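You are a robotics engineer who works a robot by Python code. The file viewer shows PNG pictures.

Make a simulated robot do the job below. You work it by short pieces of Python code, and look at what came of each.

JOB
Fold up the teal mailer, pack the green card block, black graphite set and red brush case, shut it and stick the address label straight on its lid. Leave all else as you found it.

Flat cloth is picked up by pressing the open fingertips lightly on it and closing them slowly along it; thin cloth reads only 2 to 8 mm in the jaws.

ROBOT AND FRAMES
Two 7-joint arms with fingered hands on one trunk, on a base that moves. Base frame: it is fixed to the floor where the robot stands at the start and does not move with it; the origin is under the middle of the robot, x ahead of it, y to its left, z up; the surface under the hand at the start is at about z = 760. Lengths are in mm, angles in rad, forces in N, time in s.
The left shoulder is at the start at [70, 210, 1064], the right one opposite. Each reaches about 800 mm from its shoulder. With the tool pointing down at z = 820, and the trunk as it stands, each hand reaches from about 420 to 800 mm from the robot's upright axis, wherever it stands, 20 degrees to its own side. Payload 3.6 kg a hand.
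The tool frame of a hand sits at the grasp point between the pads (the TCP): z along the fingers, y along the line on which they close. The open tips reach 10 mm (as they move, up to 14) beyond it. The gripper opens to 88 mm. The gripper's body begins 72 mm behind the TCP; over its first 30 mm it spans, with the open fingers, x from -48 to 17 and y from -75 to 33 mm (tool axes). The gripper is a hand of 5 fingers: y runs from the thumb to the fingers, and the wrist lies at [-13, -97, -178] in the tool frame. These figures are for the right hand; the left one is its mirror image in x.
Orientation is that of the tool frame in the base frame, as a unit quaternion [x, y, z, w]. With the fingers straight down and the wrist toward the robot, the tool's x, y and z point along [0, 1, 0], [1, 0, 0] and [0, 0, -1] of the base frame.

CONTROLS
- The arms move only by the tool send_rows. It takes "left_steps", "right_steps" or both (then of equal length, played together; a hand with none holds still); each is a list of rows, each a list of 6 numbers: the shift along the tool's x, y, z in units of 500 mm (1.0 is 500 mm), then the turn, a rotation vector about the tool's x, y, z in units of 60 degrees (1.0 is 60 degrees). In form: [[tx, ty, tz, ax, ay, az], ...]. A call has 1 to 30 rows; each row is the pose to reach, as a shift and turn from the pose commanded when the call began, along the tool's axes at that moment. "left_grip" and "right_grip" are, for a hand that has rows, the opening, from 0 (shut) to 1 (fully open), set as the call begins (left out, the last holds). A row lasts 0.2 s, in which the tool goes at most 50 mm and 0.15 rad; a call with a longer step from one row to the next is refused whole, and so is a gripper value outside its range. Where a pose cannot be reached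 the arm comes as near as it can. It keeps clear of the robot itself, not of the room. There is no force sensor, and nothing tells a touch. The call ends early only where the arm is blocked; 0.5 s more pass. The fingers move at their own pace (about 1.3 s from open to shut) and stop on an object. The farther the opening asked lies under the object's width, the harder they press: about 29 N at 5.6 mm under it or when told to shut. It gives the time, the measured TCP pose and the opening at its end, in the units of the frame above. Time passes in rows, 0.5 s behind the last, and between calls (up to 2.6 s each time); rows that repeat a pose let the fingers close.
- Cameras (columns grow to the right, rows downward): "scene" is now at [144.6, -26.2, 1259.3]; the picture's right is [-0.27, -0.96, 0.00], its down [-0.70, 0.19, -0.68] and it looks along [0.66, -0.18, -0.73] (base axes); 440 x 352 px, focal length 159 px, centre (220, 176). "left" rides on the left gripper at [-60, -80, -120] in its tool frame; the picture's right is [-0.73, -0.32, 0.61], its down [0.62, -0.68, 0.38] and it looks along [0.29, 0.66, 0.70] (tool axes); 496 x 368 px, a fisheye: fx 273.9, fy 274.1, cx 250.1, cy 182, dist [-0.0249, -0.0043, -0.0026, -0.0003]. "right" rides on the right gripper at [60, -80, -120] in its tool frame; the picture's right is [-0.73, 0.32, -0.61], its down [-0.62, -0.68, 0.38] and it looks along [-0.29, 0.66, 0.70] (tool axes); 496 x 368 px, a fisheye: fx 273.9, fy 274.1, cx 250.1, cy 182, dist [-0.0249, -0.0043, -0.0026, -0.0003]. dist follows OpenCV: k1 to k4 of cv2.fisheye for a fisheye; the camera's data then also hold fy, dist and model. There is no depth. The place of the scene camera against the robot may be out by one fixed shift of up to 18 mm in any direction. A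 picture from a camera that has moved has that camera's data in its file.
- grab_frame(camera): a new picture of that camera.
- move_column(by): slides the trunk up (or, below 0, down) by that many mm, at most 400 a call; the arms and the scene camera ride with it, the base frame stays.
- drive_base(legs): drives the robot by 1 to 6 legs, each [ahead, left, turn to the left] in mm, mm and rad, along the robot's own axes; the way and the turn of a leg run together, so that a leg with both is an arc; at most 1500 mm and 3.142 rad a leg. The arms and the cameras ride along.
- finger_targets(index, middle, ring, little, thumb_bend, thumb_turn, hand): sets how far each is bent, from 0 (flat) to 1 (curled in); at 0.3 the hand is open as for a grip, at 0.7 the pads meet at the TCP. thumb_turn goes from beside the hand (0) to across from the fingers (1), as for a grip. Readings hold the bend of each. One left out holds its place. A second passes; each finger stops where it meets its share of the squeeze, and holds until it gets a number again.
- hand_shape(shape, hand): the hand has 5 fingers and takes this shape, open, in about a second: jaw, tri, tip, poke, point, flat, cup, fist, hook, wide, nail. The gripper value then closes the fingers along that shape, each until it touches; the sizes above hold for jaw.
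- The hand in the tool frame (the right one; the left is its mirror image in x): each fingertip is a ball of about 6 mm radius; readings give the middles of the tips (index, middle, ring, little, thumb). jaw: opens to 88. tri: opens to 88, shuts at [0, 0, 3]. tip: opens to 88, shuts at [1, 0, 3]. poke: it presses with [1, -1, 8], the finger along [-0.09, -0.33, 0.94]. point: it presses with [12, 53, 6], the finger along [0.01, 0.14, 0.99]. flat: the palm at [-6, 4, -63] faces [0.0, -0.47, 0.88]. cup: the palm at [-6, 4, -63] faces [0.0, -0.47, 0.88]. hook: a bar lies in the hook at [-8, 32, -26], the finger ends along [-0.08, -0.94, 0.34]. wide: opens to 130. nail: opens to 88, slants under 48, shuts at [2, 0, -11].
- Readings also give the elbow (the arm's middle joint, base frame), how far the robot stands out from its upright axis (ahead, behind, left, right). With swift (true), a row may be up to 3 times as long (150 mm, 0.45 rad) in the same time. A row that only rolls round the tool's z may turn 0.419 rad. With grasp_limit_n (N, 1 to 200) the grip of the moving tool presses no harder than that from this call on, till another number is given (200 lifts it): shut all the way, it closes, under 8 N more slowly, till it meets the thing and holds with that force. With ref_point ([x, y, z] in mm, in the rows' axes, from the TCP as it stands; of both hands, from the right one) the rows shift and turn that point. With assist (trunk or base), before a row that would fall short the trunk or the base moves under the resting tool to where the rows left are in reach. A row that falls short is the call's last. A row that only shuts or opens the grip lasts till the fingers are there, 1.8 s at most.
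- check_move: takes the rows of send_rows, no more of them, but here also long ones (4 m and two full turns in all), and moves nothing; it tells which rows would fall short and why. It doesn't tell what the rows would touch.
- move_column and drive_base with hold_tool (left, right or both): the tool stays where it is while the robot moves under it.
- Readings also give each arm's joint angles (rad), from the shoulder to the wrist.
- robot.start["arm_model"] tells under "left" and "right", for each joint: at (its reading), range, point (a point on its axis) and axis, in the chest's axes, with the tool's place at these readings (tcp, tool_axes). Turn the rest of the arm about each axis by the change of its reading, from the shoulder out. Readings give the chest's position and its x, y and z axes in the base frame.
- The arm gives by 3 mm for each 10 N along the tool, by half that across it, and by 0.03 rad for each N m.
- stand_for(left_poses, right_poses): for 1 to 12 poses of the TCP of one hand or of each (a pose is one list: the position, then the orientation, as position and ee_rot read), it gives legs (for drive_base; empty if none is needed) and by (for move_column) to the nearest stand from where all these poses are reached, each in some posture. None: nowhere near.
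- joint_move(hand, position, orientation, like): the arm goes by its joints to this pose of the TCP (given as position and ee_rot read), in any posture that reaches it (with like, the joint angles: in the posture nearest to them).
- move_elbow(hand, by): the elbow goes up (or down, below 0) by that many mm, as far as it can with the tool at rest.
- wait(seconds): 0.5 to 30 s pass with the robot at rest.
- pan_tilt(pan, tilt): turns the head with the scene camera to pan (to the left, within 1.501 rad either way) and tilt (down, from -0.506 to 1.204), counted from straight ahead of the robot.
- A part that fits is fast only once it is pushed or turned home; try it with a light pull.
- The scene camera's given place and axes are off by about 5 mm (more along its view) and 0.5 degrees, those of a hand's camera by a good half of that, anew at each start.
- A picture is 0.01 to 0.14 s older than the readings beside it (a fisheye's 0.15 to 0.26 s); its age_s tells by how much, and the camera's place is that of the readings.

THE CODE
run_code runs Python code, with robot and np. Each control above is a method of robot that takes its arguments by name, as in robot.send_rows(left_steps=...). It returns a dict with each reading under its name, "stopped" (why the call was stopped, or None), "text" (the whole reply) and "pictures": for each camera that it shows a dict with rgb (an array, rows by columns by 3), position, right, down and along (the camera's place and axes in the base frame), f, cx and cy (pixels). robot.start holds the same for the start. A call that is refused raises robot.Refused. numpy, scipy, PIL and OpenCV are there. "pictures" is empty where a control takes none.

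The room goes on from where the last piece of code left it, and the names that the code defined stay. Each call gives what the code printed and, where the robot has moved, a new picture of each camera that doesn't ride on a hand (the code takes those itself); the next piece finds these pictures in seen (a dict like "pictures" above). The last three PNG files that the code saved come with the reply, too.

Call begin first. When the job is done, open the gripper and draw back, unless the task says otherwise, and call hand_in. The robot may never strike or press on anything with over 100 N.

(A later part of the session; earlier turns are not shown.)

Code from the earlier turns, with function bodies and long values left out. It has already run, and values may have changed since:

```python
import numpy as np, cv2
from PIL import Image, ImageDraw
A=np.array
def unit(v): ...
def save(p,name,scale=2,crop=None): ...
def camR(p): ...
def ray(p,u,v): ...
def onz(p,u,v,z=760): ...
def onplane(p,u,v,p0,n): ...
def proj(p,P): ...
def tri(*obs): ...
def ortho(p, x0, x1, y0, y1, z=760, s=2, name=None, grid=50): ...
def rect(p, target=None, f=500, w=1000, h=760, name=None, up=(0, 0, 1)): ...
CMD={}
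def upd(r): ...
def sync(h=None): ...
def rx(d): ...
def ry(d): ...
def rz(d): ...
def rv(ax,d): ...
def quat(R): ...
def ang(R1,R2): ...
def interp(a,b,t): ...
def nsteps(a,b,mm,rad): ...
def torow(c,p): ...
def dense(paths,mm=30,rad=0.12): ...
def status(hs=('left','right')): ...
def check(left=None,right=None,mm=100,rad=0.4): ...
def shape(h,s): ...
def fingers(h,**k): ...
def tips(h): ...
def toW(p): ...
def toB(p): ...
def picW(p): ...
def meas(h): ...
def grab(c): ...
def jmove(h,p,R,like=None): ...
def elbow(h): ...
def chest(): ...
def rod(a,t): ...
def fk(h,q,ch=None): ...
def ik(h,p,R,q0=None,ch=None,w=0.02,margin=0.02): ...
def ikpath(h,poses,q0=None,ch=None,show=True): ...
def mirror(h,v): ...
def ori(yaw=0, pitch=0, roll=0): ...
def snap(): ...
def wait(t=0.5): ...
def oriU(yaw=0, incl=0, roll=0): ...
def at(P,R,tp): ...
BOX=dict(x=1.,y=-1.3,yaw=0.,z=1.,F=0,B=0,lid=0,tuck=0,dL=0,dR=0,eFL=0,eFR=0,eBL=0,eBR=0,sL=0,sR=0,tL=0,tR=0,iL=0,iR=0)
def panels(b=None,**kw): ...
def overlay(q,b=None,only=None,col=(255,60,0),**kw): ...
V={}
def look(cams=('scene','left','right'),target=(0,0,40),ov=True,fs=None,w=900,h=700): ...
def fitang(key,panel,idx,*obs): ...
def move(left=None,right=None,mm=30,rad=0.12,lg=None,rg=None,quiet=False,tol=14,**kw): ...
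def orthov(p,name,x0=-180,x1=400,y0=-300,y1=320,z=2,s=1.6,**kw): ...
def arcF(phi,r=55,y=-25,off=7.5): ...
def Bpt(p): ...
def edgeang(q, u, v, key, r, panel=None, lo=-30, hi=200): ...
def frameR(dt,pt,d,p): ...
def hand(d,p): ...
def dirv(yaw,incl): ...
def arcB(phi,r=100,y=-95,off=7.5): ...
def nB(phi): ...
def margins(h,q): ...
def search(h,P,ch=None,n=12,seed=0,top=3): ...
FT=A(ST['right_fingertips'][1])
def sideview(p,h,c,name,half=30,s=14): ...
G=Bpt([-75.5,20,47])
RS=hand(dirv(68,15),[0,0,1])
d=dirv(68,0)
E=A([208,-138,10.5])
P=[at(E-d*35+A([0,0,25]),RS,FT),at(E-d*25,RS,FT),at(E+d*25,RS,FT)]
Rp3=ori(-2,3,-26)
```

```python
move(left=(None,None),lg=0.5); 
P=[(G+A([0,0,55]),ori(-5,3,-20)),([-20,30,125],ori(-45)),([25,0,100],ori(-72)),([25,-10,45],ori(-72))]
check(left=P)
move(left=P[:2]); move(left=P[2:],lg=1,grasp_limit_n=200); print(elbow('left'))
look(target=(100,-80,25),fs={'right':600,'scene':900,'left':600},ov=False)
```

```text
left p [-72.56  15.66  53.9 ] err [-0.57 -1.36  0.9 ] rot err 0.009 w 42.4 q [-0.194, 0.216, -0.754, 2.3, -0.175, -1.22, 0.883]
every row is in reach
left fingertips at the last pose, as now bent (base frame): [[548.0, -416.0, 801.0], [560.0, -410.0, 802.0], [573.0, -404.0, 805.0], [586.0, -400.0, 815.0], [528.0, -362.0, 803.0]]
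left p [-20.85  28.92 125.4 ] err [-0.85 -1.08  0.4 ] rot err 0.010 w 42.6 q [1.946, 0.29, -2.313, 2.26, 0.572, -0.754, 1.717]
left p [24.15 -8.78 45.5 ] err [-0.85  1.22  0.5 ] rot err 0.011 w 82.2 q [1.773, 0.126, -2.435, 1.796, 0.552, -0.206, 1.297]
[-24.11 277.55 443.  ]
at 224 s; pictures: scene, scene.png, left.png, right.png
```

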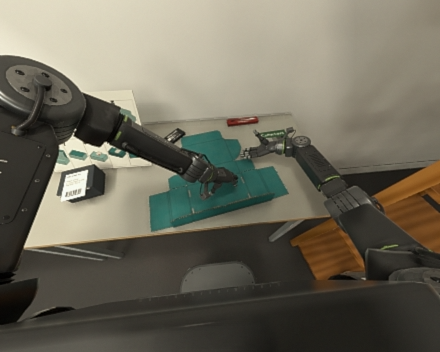

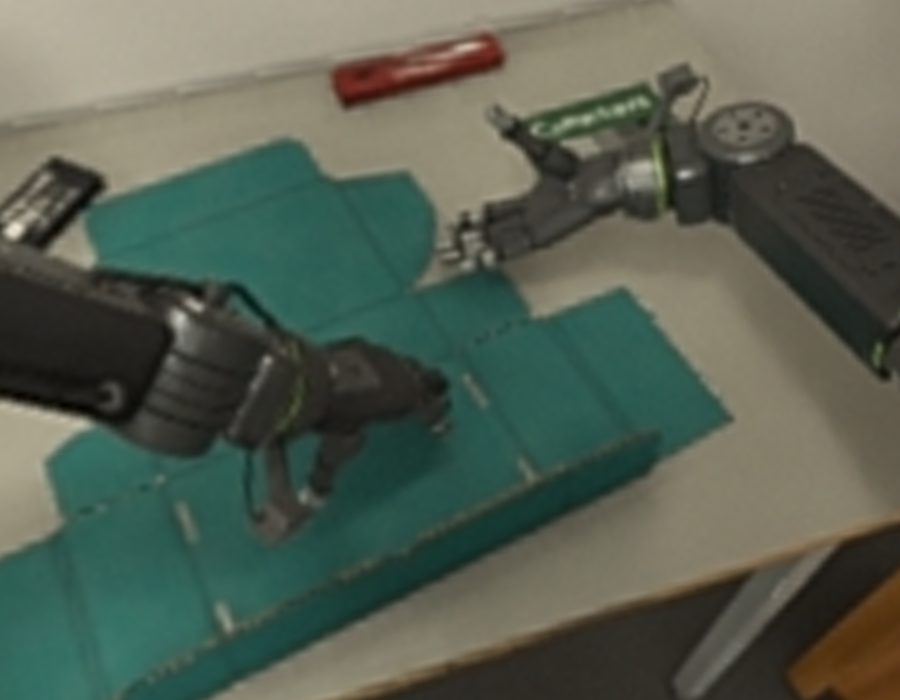

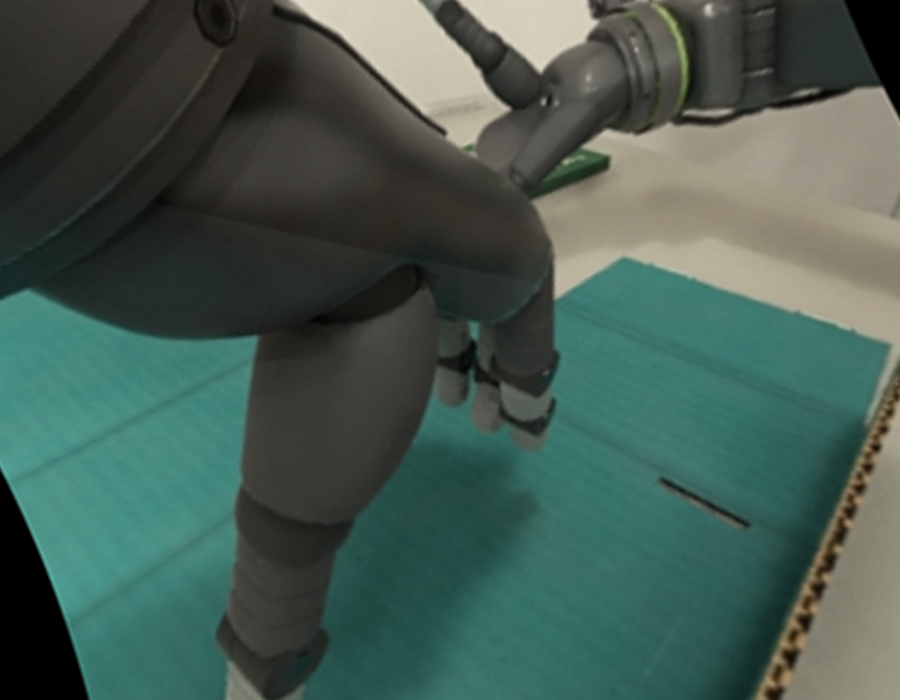

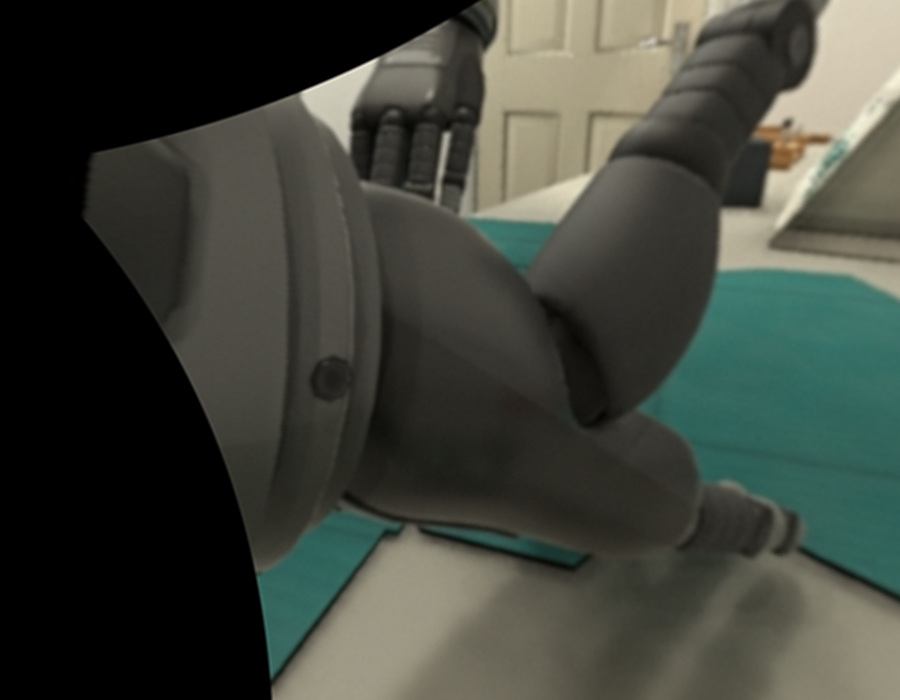

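```python
lib8=r'''
from scipy.optimize import minimize
def grab(c):
    r=robot.grab_frame(camera=c); p=picW(r['pictures'][c])
    if c=='scene': p['cx']-=0.9; p['cy']+=0.45
    return p
def masks(rgb):
    f=rgb.astype(float); r,g,b=f[...,0],f[...,1],f[...,2]
    teal=(g>r*1.35+4)&(b>r*1.25+3)&(b>0.72*g)
    tab=(r>95)&(r>b+6)&(abs(r-g)<16)
    return teal,tab
def render(q,**kw):
    h,w=q['rgb'].shape[:2]; m=np.zeros((h,w),np.uint8)
    for k,pl in panels(**kw)[0].items():
        c=(pl-q['position'])@q['along']
        if c.min()<15: continue
        uv=proj(q,pl); cv2.fillPoly(m,[np.round(uv*16).astype(np.int32)],255,cv2.LINE_AA,4)
    return m
def fitbox(keys,views,apply=True,step=4):
    M=[masks(q['rgb']) for q in views]
    def cost(x):
        kw=dict(zip(keys,x)); c=0
        for q,(te,ta) in zip(views,M):
            m=render(q,**kw); c+=(255-m[te]).sum(dtype=float)+m[ta].sum(dtype=float)
        return c/255
    x0=A([BOX[k] for k in keys],float)
    for st in(step*2,step/2):
        s=minimize(cost,x0,method='Nelder-Mead',options=dict(initial_simplex=np.vstack([x0,x0+st*np.eye(len(keys))]),xatol=0.05,fatol=1,maxfev=120*len(keys))); x0=s.x
    out={k:round(float(v),1) for k,v in zip(keys,s.x)}; print(out,round(s.fun))
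    if apply: BOX.update(out)
    return out
def show(cams=('scene','left','right'),**kw):
    for c in cams: Image.fromarray(overlay(V[c],**kw)).save(c+'.png')
'''
open('/workdir/runs/start0/lib8.py','w').write(lib8); exec(lib8)
move(right=[at([205,-160,30],RS,FT),at([190,-200,70],RS,FT)],left=([10,60,140],ori(-55)))
look(target=(60,0,10),ov=False)
BOX.update(yaw=8,F=94)
fitbox(['x','y','yaw'],[V['scene']],apply=False); fitbox(['x','y','yaw'],[V['left']],apply=False)
fitbox(['x','y','yaw'],[V['scene'],V['left']]); show()
```

```text
left p [  7.96  59.47 141.1 ] err [-2.04 -0.53  1.1 ] rot err 0.009 w 82.2 q [2.004, 0.436, -2.368, 2.189, 0.696, -0.476, 1.34]
right p [ 191.   -220.88  157.8 ] err [0.22 0.42 0.04] rot err 0.003 w 119.1 q [0.574, 0.763, -0.459, 1.073, 2.196, -1.225, 1.566]
{'x': 14.7, 'y': 10.3, 'yaw': 10.1} 620
{'x': 18.5, 'y': 8.9, 'yaw': 10.5} 1897
{'x': 17.0, 'y': 10.1, 'yaw': 10.2} 3220
at 226 s; pictures: scene, scene.png, left.png, right.png
```

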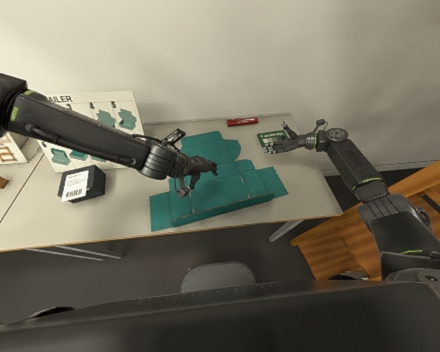

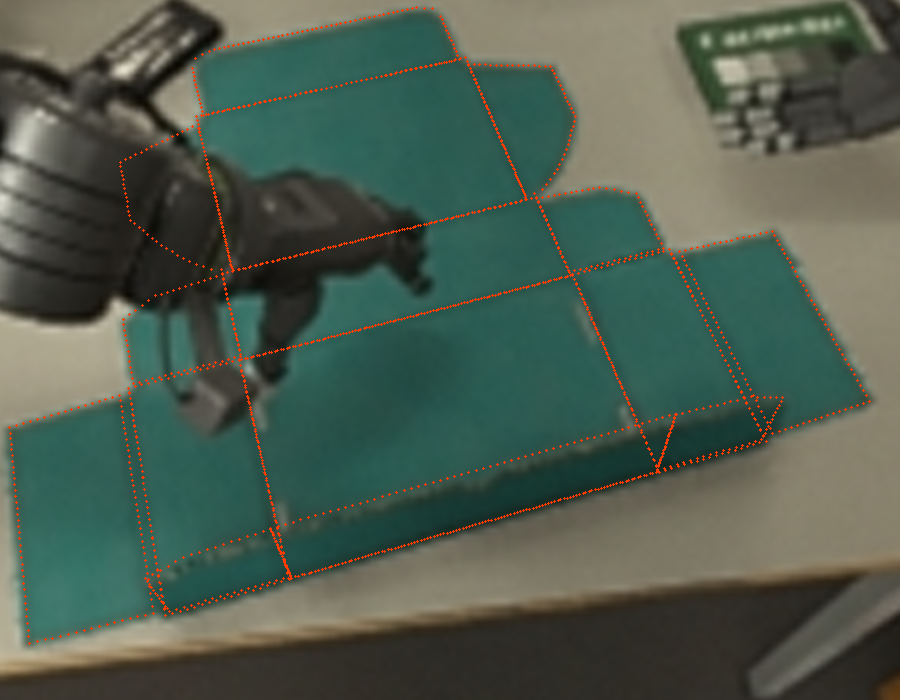

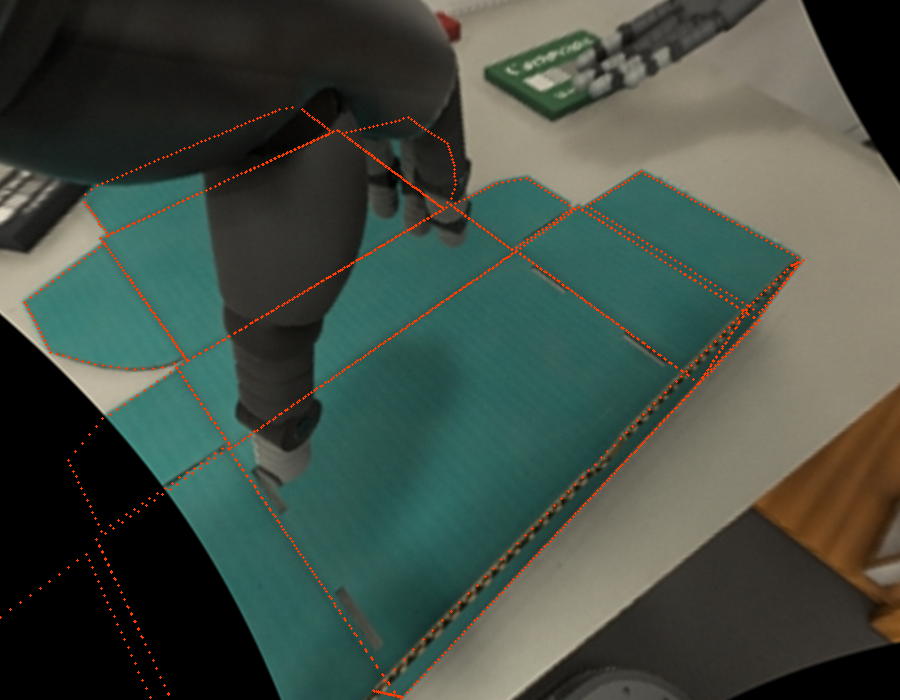

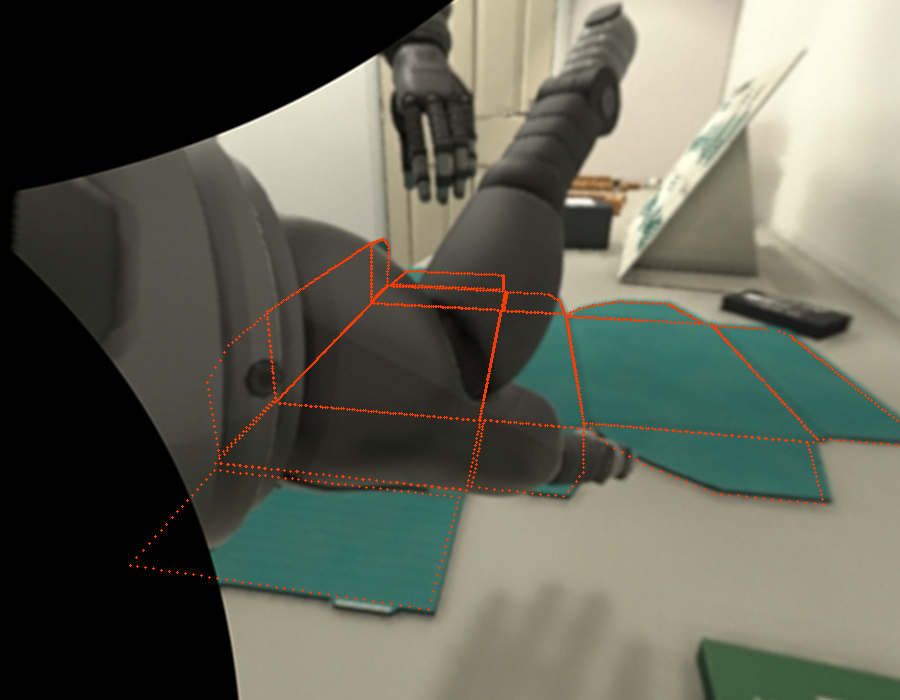

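```python
def boxT(b): return A([b['x'],b['y'],0.]),rz(b['yaw'])
def drag(h,pose,x,y,yaw,n=6,mm=8):
    o,Q=boxT(BOX); p=Q.T@(A(pose[0])-o); R=Q.T@pose[1]; P=[]
    for t in np.linspace(0,1,n+1)[1:]:
        b=dict(x=BOX['x']+(x-BOX['x'])*t,y=BOX['y']+(y-BOX['y'])*t,yaw=BOX['yaw']+(yaw-BOX['yaw'])*t); o2,Q2=boxT(b); P.append((o2+Q2@p,Q2@R))
    move(**{h:P},mm=mm,rad=0.05); BOX.update(x=x,y=y,yaw=yaw); return P[-1]
H=([20,10,8.5],ori(-55))
move(left=[([20,10,30],H[1])]); move(left=H,mm=8)
H=drag('left',H,5,0,-6)
move(left=[(H[0]+A([0,0,30]),H[1]),([0,60,140],ori(-55))])
look(target=(60,0,10),ov=False)
fitbox(['x','y','yaw'],[V['scene'],V['left']]); show(('scene','left'))
```

```text
left p [18.4   7.83 29.  ] err [-1.6  -2.17 -1.  ] rot err 0.008 w 82.2 q [1.587, 0.29, -2.271, 1.892, 0.487, -0.564, 1.363]
left p [18.68  7.69 11.4 ] err [-1.32 -2.31  2.9 ] rot err 0.014 w 81.4 q [1.538, 0.284, -2.276, 1.854, 0.419, -0.553, 1.393]
left p [ 8.54 -1.75 11.2 ] err [ 0.69 -0.82  2.7 ] rot err 0.011 w 82.6 q [1.583, 0.23, -2.342, 1.791, 0.497, -0.316, 1.171]
left p [ -2.76  57.07 140.7 ] err [-2.76 -2.93  0.7 ] rot err 0.010 w 82.6 q [1.944, 0.49, -2.286, 2.225, 0.75, -0.559, 1.248]
{'x': 17.5, 'y': 10.6, 'yaw': 10.2} 3951
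at 233 s; pictures: scene, right.png, scene.png, left.png
```

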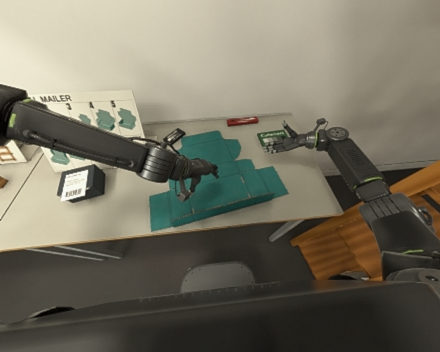

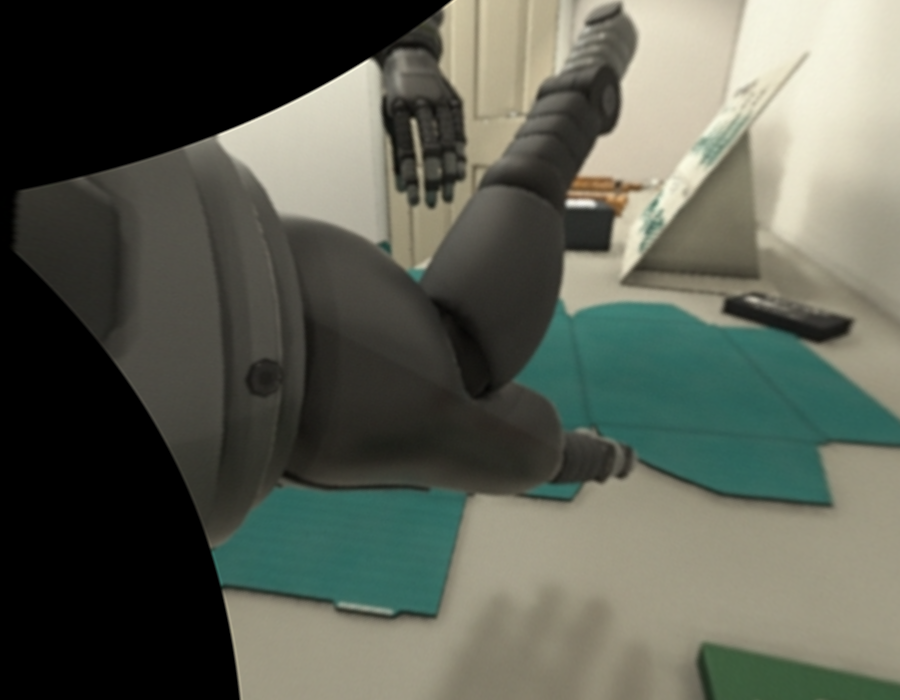

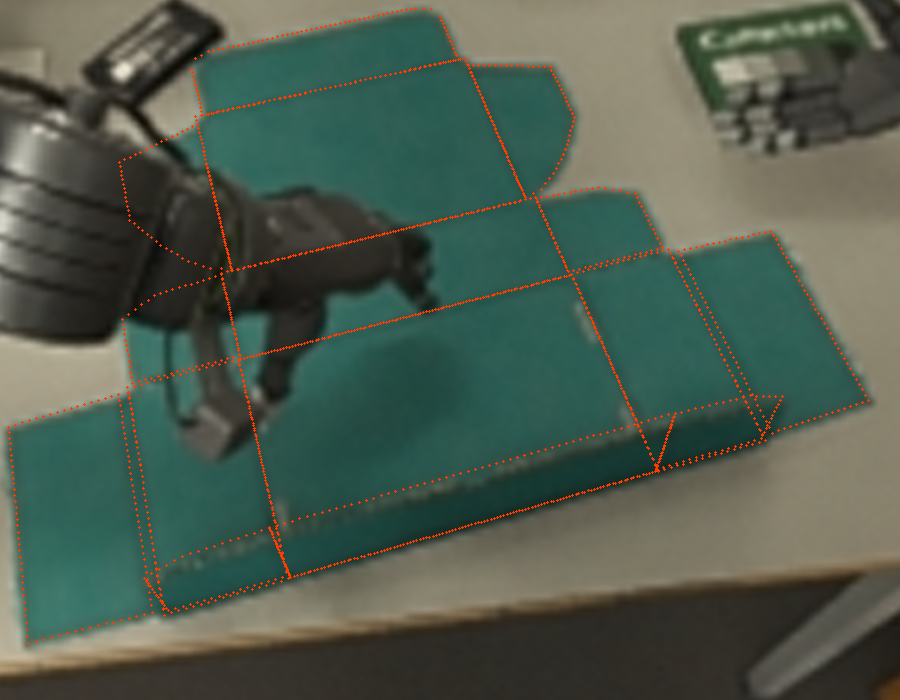

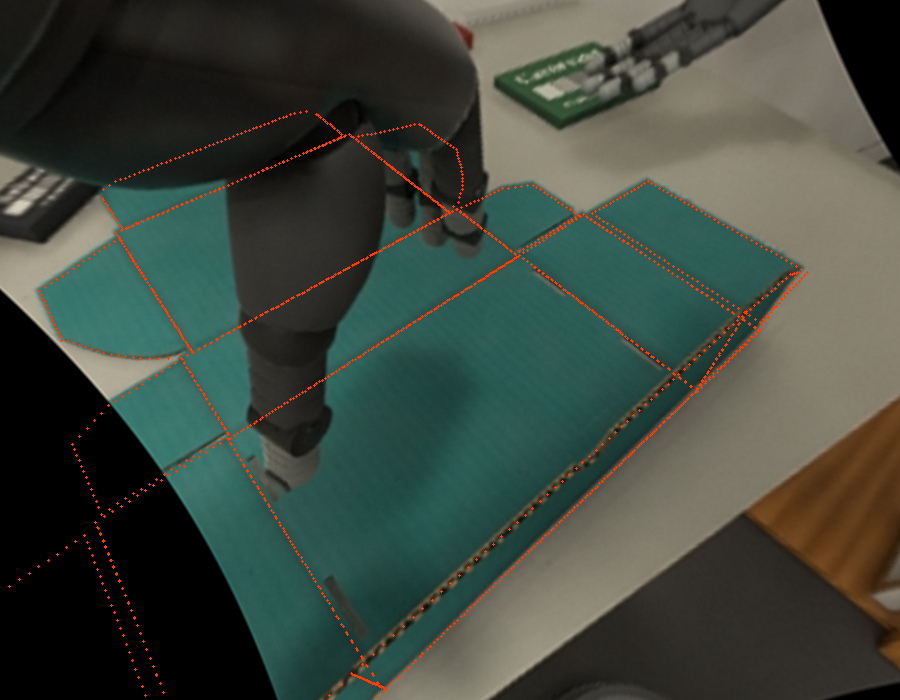

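```python
Rp=ori(BOX['yaw'],0,-20); G=Bpt([-75.5,22,47]); print(G)
q,e,a,pts=ik('left',G+A([0,0,60]),Rp,q0=[-0.19,0.22,-0.75,2.3,-0.17,-1.22,0.885]); print(q,e,a,pts[3])
q,e,a,pts=ik('left',G+A([0,0,60]),Rp); print(q,e,a,pts[3])
check(left=[(G+A([0,10,70]),ori(-10,0,-15)),(G+A([0,0,55]),Rp),(G,Rp)])
```

```text
[-60.7   18.88  50.  ]
[-0.42 -0.38 -0.64  2.37 -0.58 -1.39  0.45] 0.2764733725099893 0.0025936483853605734 [-425.47  127.85  141.23]
[ 1.81  0.05 -2.29  2.37  0.58 -1.38  2.92] 0.0049225607189658585 4.288994730854377e-05 [-29.34 251.19 458.69]
every row is in reach
left fingertips at the last pose, as now bent (base frame): [[499.0, -362.0, 809.0], [497.0, -349.0, 803.0], [493.0, -335.0, 801.0], [485.0, -319.0, 813.0], [404.0, -386.0, 809.0]]
at 233 s; pictures: scene
```

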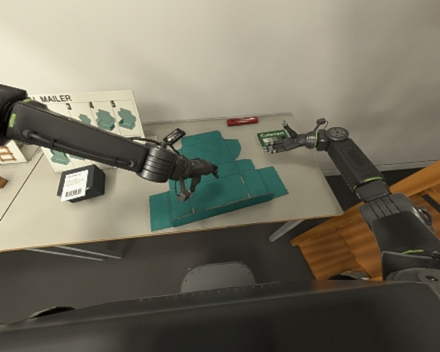

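```python
Rp=ori(3,0,-12)
move(left=[(G+A([0,10,70]),ori(-10,0,-12)),(G+A([0,0,55]),Rp)],lg=0.55)
move(left=(G,Rp),mm=15)
move(left=(G,Rp),lg=0,grasp_limit_n=29); wait(0.5)
G2=A([-78,30,62])
move(left=[(G+A([0,0,12]),Rp),(G2,ori(-14,2,-12))],mm=5,rad=0.04)
look(target=(60,0,10),ov=False)
fitbox(['x','y','yaw'],[V['scene']]); show(('scene','left'))
```

```text
left p [-60.93  18.14 103.8 ] err [-0.23 -0.74 -1.2 ] rot err 0.011 w 48.5 q [1.73, 0.106, -2.204, 2.335, 0.639, -1.417, 2.604]
left p [-61.88  17.06  49.2 ] err [-1.18 -1.83 -0.8 ] rot err 0.010 w 48.5 q [1.604, 0.063, -2.313, 2.227, 0.503, -1.395, 2.644]
left p [-61.81  16.85  49.3 ] err [-1.11 -2.04 -0.7 ] rot err 0.010 w 0.0 q [1.604, 0.063, -2.313, 2.227, 0.501, -1.396, 2.644]
left p [-78.74  30.61  63.2 ] err [-0.74  0.61  1.2 ] rot err 0.010 w 0.0 q [1.562, 0.253, -2.306, 2.349, 0.276, -1.307, 2.344]
{'x': -11.2, 'y': 1.1, 'yaw': -5.2} 732
at 242 s; pictures: scene, right.png, scene.png, left.png
```

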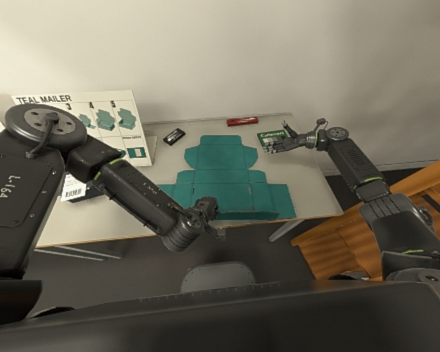

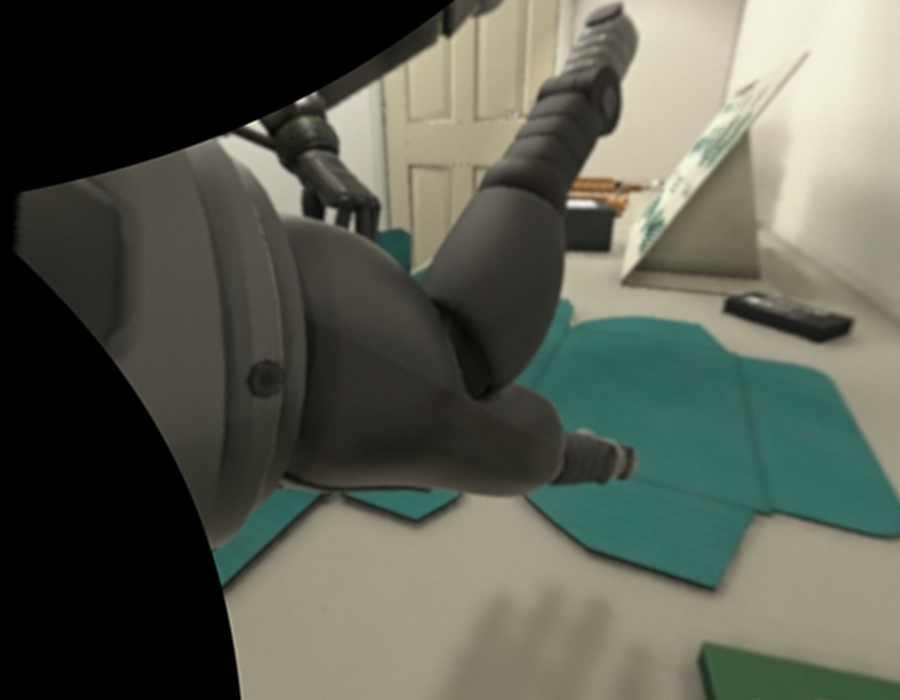

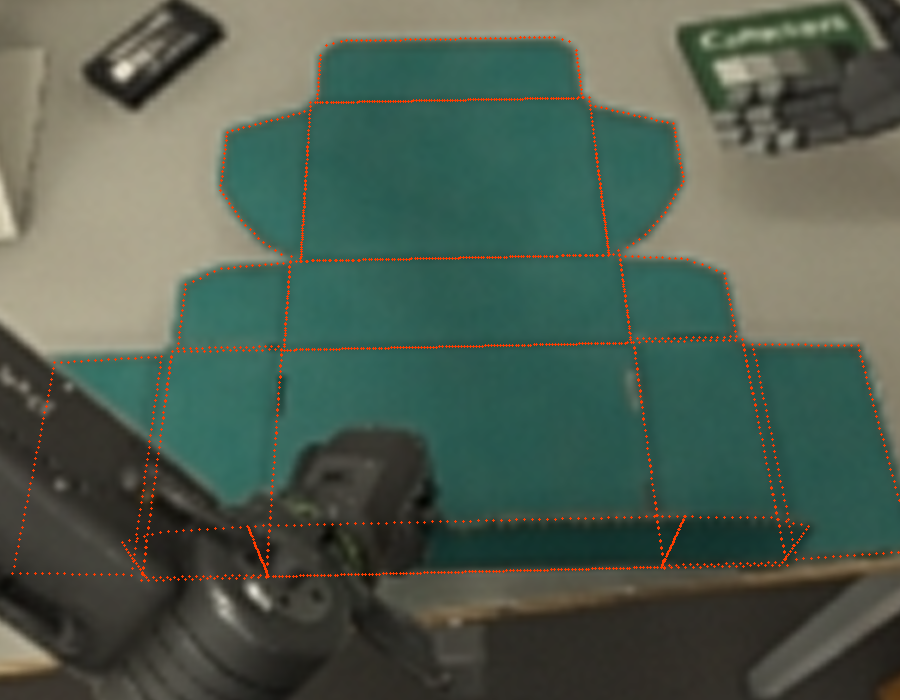

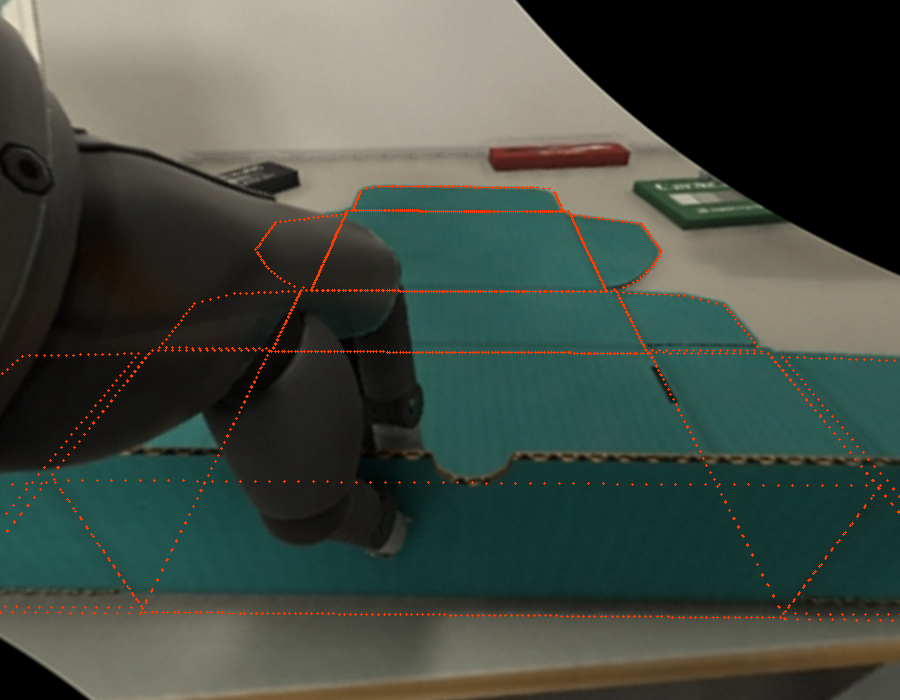

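```python
shape('right','jaw')
r=upd(robot.move_column(by=100)); sync()
move(left=(CMD['left'][0],ori(-14,10,-12)))
RS=hand(dirv(60,40),[0,0,1]); d=dirv(60,0); TIP=A([-9,50,3])
E=A([182,-178,20])
P=[at(E-d*40+A([0,0,60]),RS,TIP),at(E-d*25,RS,TIP),at(E+d*35,RS,TIP)]
ikpath('right',P); check(right=P)
move(right=P[:1],mm=20); 
look(target=(170,-160,25),fs={'right':700,'scene':1300,'left':1100},ov=False)
```

```text
right jaw [0.3, 0.27, 0.25, 0.25, 0.33, 1.0] [[4.9, 50.7, 1.4], [-9.1, 54.0, 3.1], [-23.8, 56.8, -1.6], [-36.7, 50.9, -17.6], [-0.5, -49.6, 1.0]]
left p [-78.6   27.87 160.5 ] err [-1.2  -2.97 -2.3 ] rot err 0.004 w 0.0 q [1.751, -0.08, -2.552, 2.372, 0.192, -1.421, 2.794]
[ 170. -218.  130.] e 0.0 a 0.00 q [ 0.51  0.83 -0.7   1.22  1.86 -0.9   1.83] elb [-207. -379.  322.] wr [  72. -361.  235.]
[ 177. -205.   70.] e 0.0 a 0.00 q [ 0.53  0.66 -0.69  0.95  1.86 -0.9   1.64] elb [-187. -339.  296.] wr [  80. -348.  175.]
[ 207. -153.   70.] e 0.0 a 0.00 q [ 0.63  0.55 -0.77  0.87  1.81 -0.85  1.7 ] elb [-157. -308.  295.] wr [ 110. -296.  175.]
every row is in reach
right fingertips at the last pose, as now bent (base frame): [[744.0, -508.0, 780.0], [732.0, -501.0, 779.0], [717.0, -499.0, 780.0], [699.0, -509.0, 783.0], [741.0, -502.0, 880.0]]
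right p [ 169.39 -219.5   128.1 ] err [-0.11 -1.85 -1.99] rot err 0.002 w 81.2 q [0.494, 0.836, -0.675, 1.229, 1.843, -0.906, 1.838]
at 253 s; pictures: scene, scene.png, left.png, right.png
```

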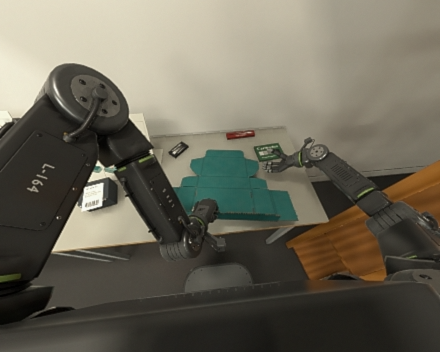

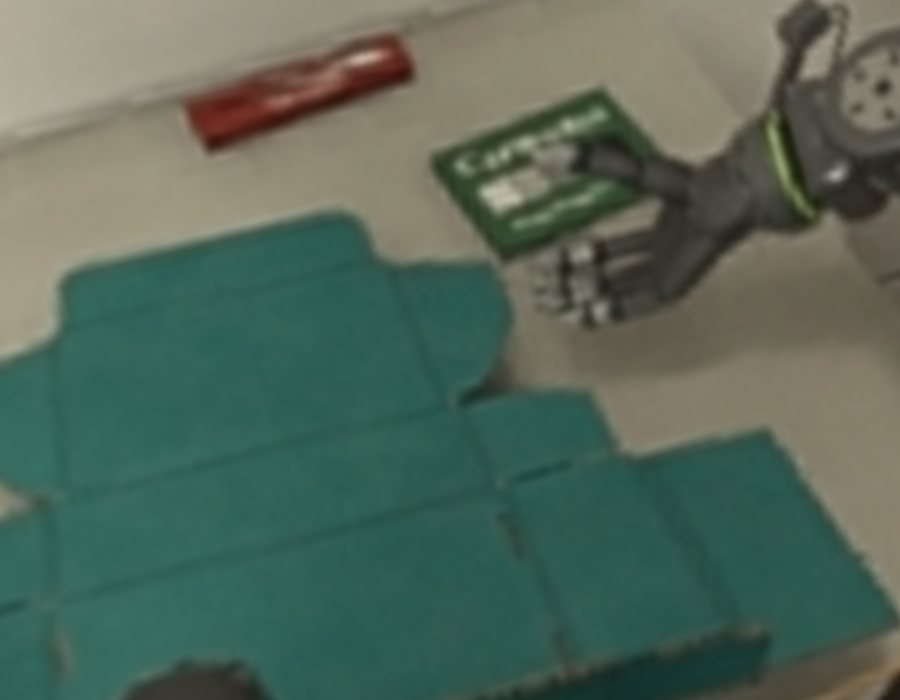

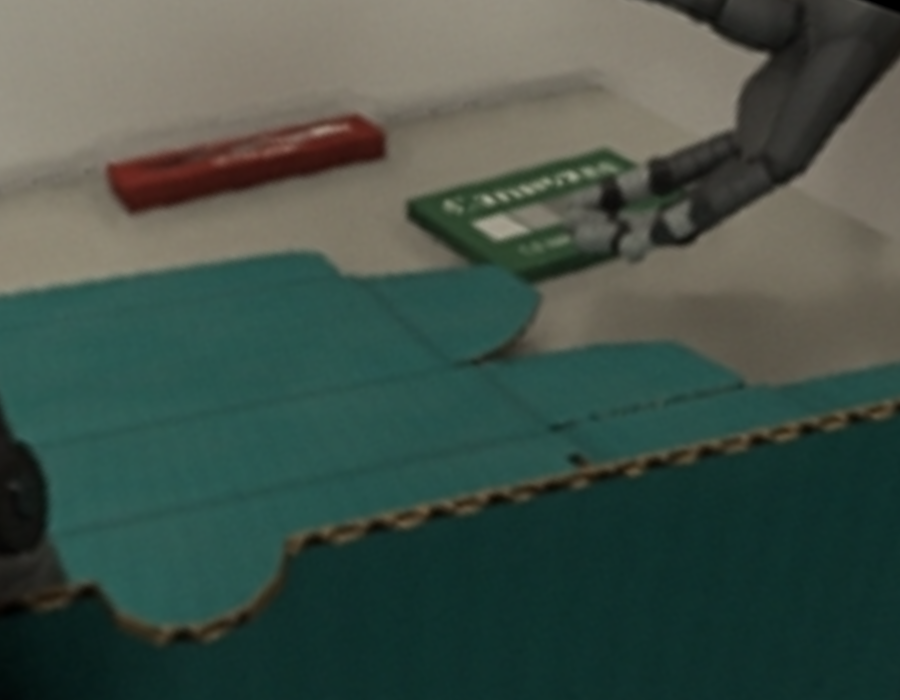

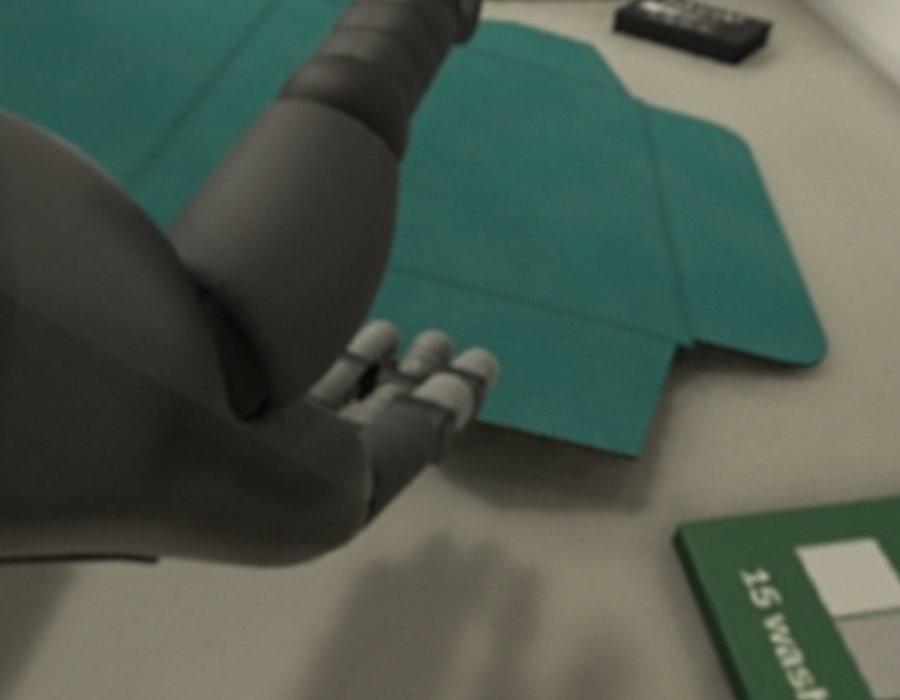

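```python
print('dust far',tri((V['left'],495,266),(V['right'],638,456),(V['scene'],495,262)))
print('dust near',tri((V['left'],540,295),(V['scene'],513,315)))
print('notch',tri((V['left'],455,365),(V['scene'],455,403)))
print('ear',tri((V['left'],672,342),(V['scene'],590,392)),tri((V['left'],745,383),(V['scene'],622,453)))
print('green corner',tri((V['right'],680,527),(V['scene'],505,250)))
```

```text
dust far (array([ 227.13, -214.74,   25.65]), [1.1, 3.5, 4.1])
dust near (array([ 166.17, -201.31,   43.3 ]), [0.1, 0.1])
notch (array([ 113.8 , -135.66,   57.05]), [2.0, 2.0])
ear (array([  85.55, -209.76,   61.58]), [0.8, 0.8]) (array([  35.18, -200.48,   76.12]), [1.7, 1.7])
green corner (array([ 241.24, -232.01,   12.33]), [1.4, 1.4])
at 253 s; pictures: none, as the robot has not moved
```

```python
RS=hand(dirv(70,39),[0,0,1]); d=dirv(70,0)
E=A([186,-158,19])
P=[at(E-d*75+A([0,0,35]),RS,TIP),at(E-d*65,RS,TIP),at(E,RS,TIP)]
check(right=P); move(right=P,mm=12)
look(('right',),target=(180,-160,25),fs={'right':700},ov=False); Image.open('right.png').save('a.png')
move(left=(CMD['left'][0],ori(-14,3,-12)),right=at(E+A([2,3,10]),RS,TIP),mm=5,rad=0.04)
r=upd(robot.move_column(by=-100,hold_tool='right')); sync('left'); status()
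p=CMD['left'][0].copy(); p[2]=52
move(left=(p,ori(-14,2,-12)),mm=5)
look(('scene','right'),target=(150,-120,25),fs={'right':600,'scene':900,'left':700},ov=False)
```

```text
every row is in reach
right fingertips at the last pose, as now bent (base frame): [[733.0, -518.0, 779.0], [720.0, -513.0, 778.0], [705.0, -514.0, 779.0], [689.0, -526.0, 781.0], [728.0, -514.0, 879.0]]
right p [ 194.37 -163.22   68.9 ] err [ 0.41 -0.77 -0.17] rot err 0.002 w 80.5 q [0.686, 0.501, -0.712, 0.67, 1.843, -1.08, 1.438]
left p [-77.47  29.53 161.8 ] err [-0.07 -1.3  -1.  ] rot err 0.002 w 0.0 q [1.724, 0.061, -2.464, 2.353, 0.264, -1.269, 2.63]
right p [ 195.6  -159.35   80.  ] err [-0.36  0.11  0.93] rot err 0.003 w 78.8 q [0.686, 0.531, -0.747, 0.74, 1.861, -1.061, 1.491]
left p [-79.18  31.07  61.6 ] err [0. 0. 0.] rot err 0.000 w 0.0 q [1.728, 0.063, -2.461, 2.356, 0.265, -1.271, 2.628]
right p [ 195.22 -158.39   80.8 ] err [-0.74  1.06  1.73] rot err 0.004 w 79.3 q [0.698, 0.747, -0.763, 1.187, 1.822, -1.063, 1.855]
left p [-78.68  30.3   53.  ] err [ 0.5  -0.77  1.  ] rot err 0.009 w 0.0 q [1.66, 0.105, -2.445, 2.314, 0.255, -1.255, 2.553]
at 269 s; pictures: scene, a.png, scene.png, right.png
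```

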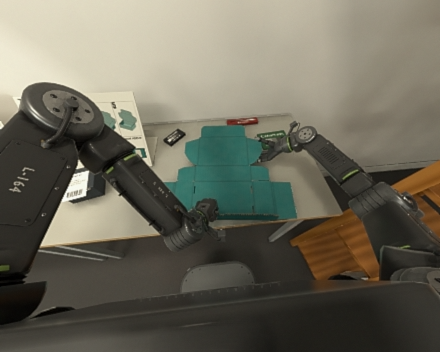

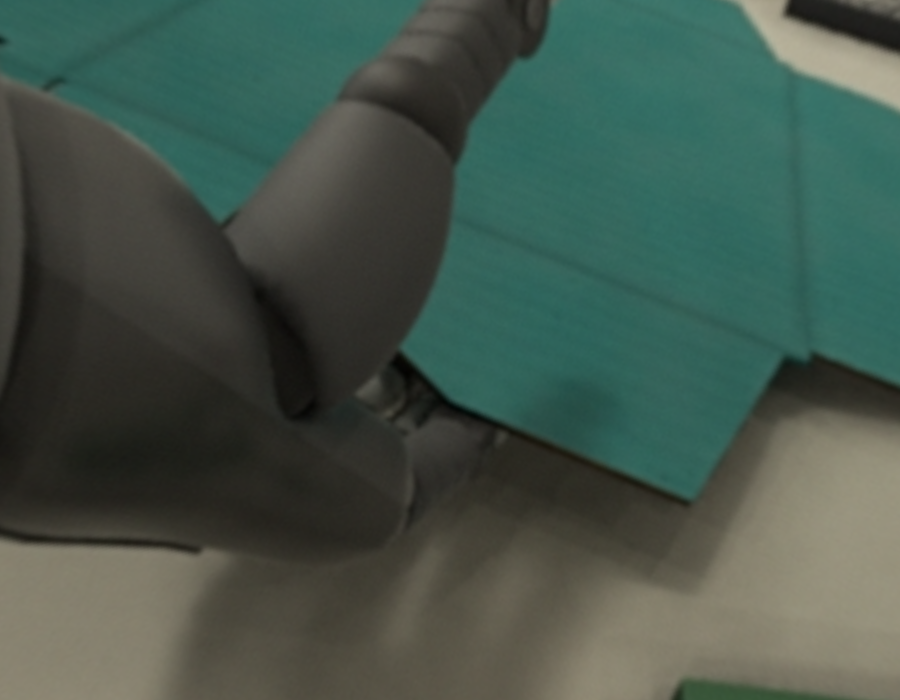

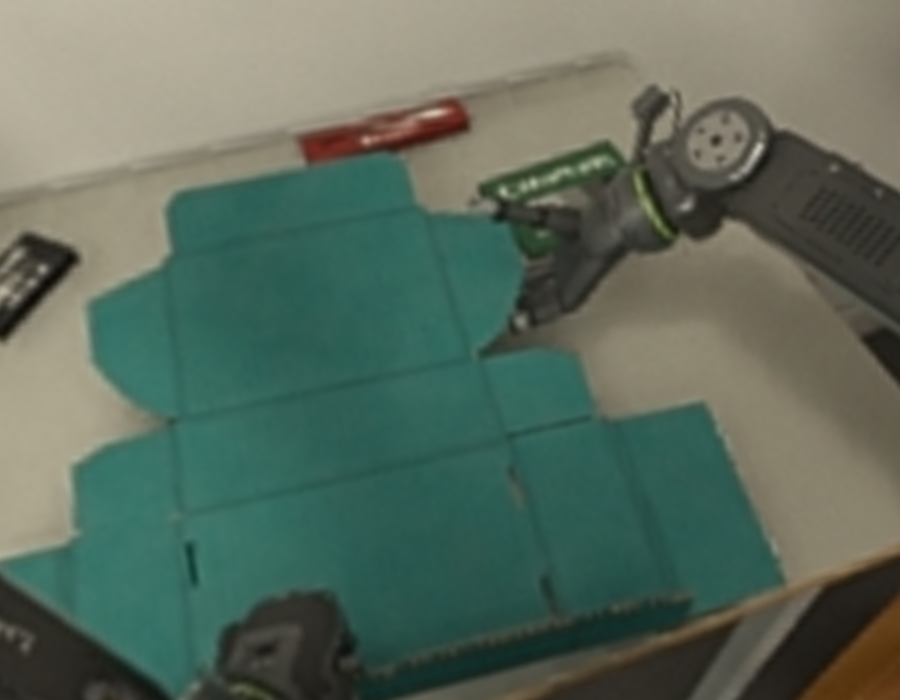

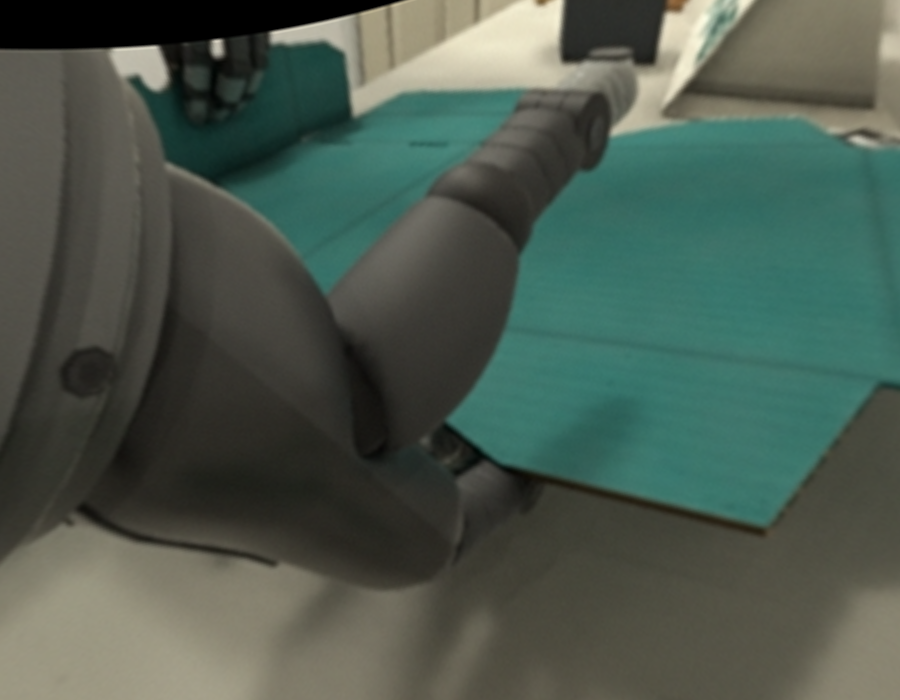

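```python
RS=hand(dirv(72,26),[0,0,1]); E2=A([187,-152,34])
move(right=at(E2,RS,TIP),mm=5,rad=0.04)
move(left=(None,None),lg=0.45)
p=CMD['left'][0]
P=[(p+A([0,0,55]),ori(-14,2,-12)),([-30,30,125],ori(-45)),([10,0,100],ori(-80)),([10,-10,50],ori(-80))]
move(left=P[:2]); move(left=P[2:],lg=1,grasp_limit_n=200); print(elbow('left'))
look(target=(80,-60,25),fs={'right':500,'scene':900,'left':500},ov=False)
```

```text
right p [ 191.37 -164.53   81.8 ] err [-0.27  2.32 -0.66] rot err 0.006 w 78.9 q [0.634, 0.661, -0.628, 0.997, 2.021, -1.161, 1.553]
left p [-77.88  31.    52.5 ] err [ 1.3  -0.07  0.5 ] rot err 0.007 w 38.9 q [1.655, 0.101, -2.442, 2.313, 0.262, -1.26, 2.555]
left p [-29.55  28.77 125.4 ] err [ 0.45 -1.23  0.4 ] rot err 0.006 w 39.5 q [1.937, 0.279, -2.32, 2.281, 0.539, -0.778, 1.763]
left p [11.73 -9.64 50.  ] err [1.73 0.36 0.  ] rot err 0.007 w 79.4 q [1.801, 0.098, -2.475, 1.799, 0.442, -0.099, 1.332]
[-28.08 270.51 452.2 ]
at 283 s; pictures: scene, scene.png, left.png, right.png
```

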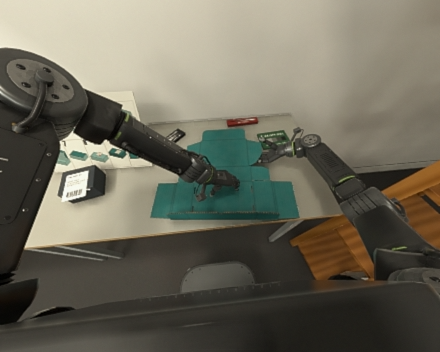

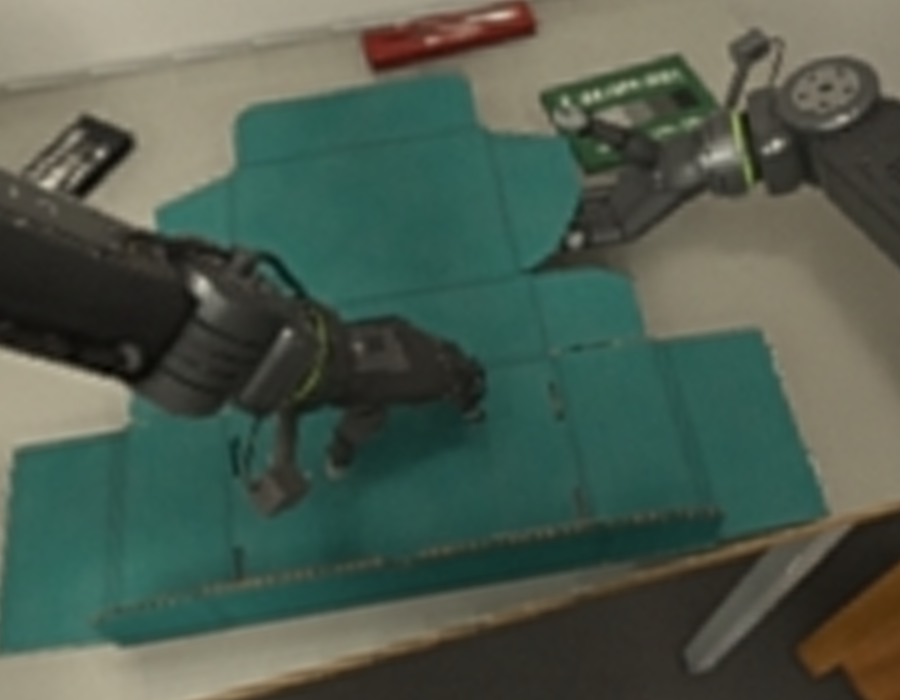

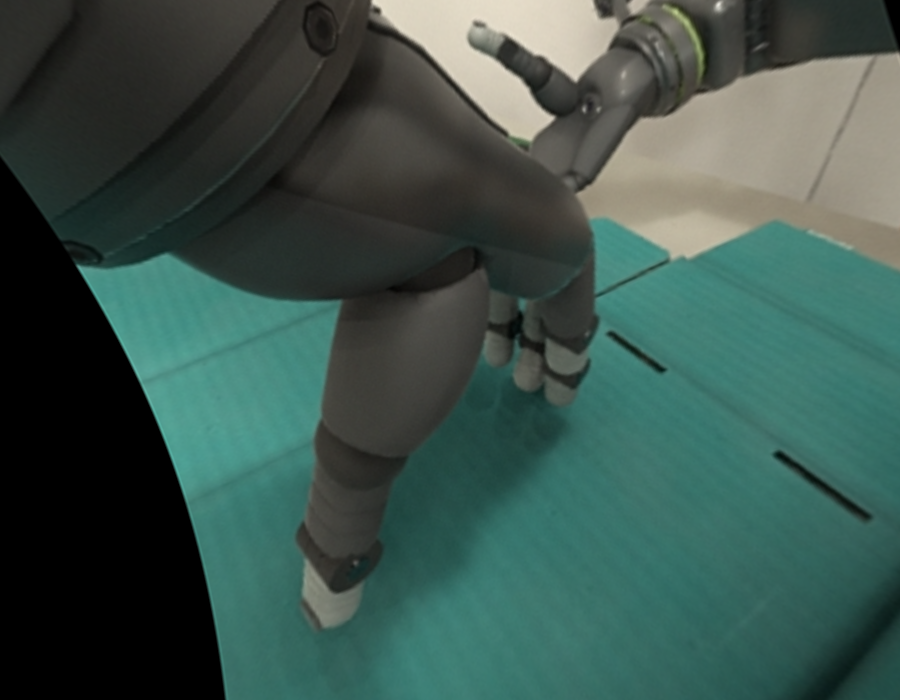

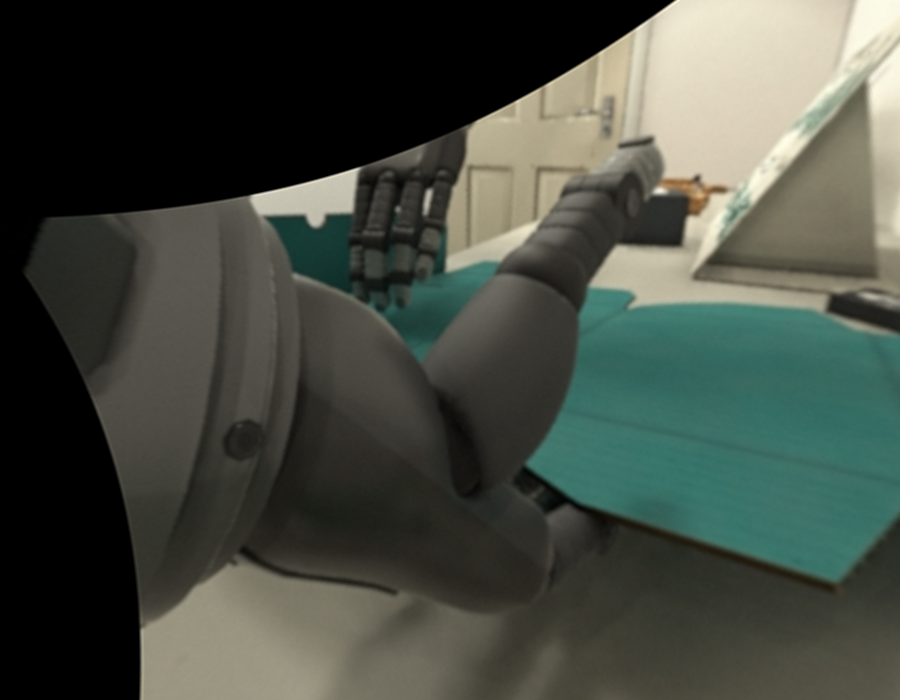

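```python
RLh=ori(-85)
move(left=[([0,-15,40],RLh),([0,-15,4.5],RLh)],mm=8)
look(target=(80,-60,25),fs={'right':500,'scene':900,'left':500},ov=False)
BOX.update(x=-8,y=0,yaw=-5,B=18,F=92)
fitbox(['x','y','yaw','B','lid','dR'],[V['scene'],V['left'],V['right']]); show()
```

```text
left p [  0.99 -15.97  10.7 ] err [ 0.99 -0.97  6.2 ] rot err 0.019 w 79.3 q [1.66, 0.101, -2.459, 1.707, 0.368, -0.07, 1.25]
{'x': -8.0, 'y': -2.0, 'yaw': -6.8, 'B': 17.8, 'lid': -0.3, 'dR': 6.0} 3457
at 290 s; pictures: scene, scene.png, left.png, right.png
```

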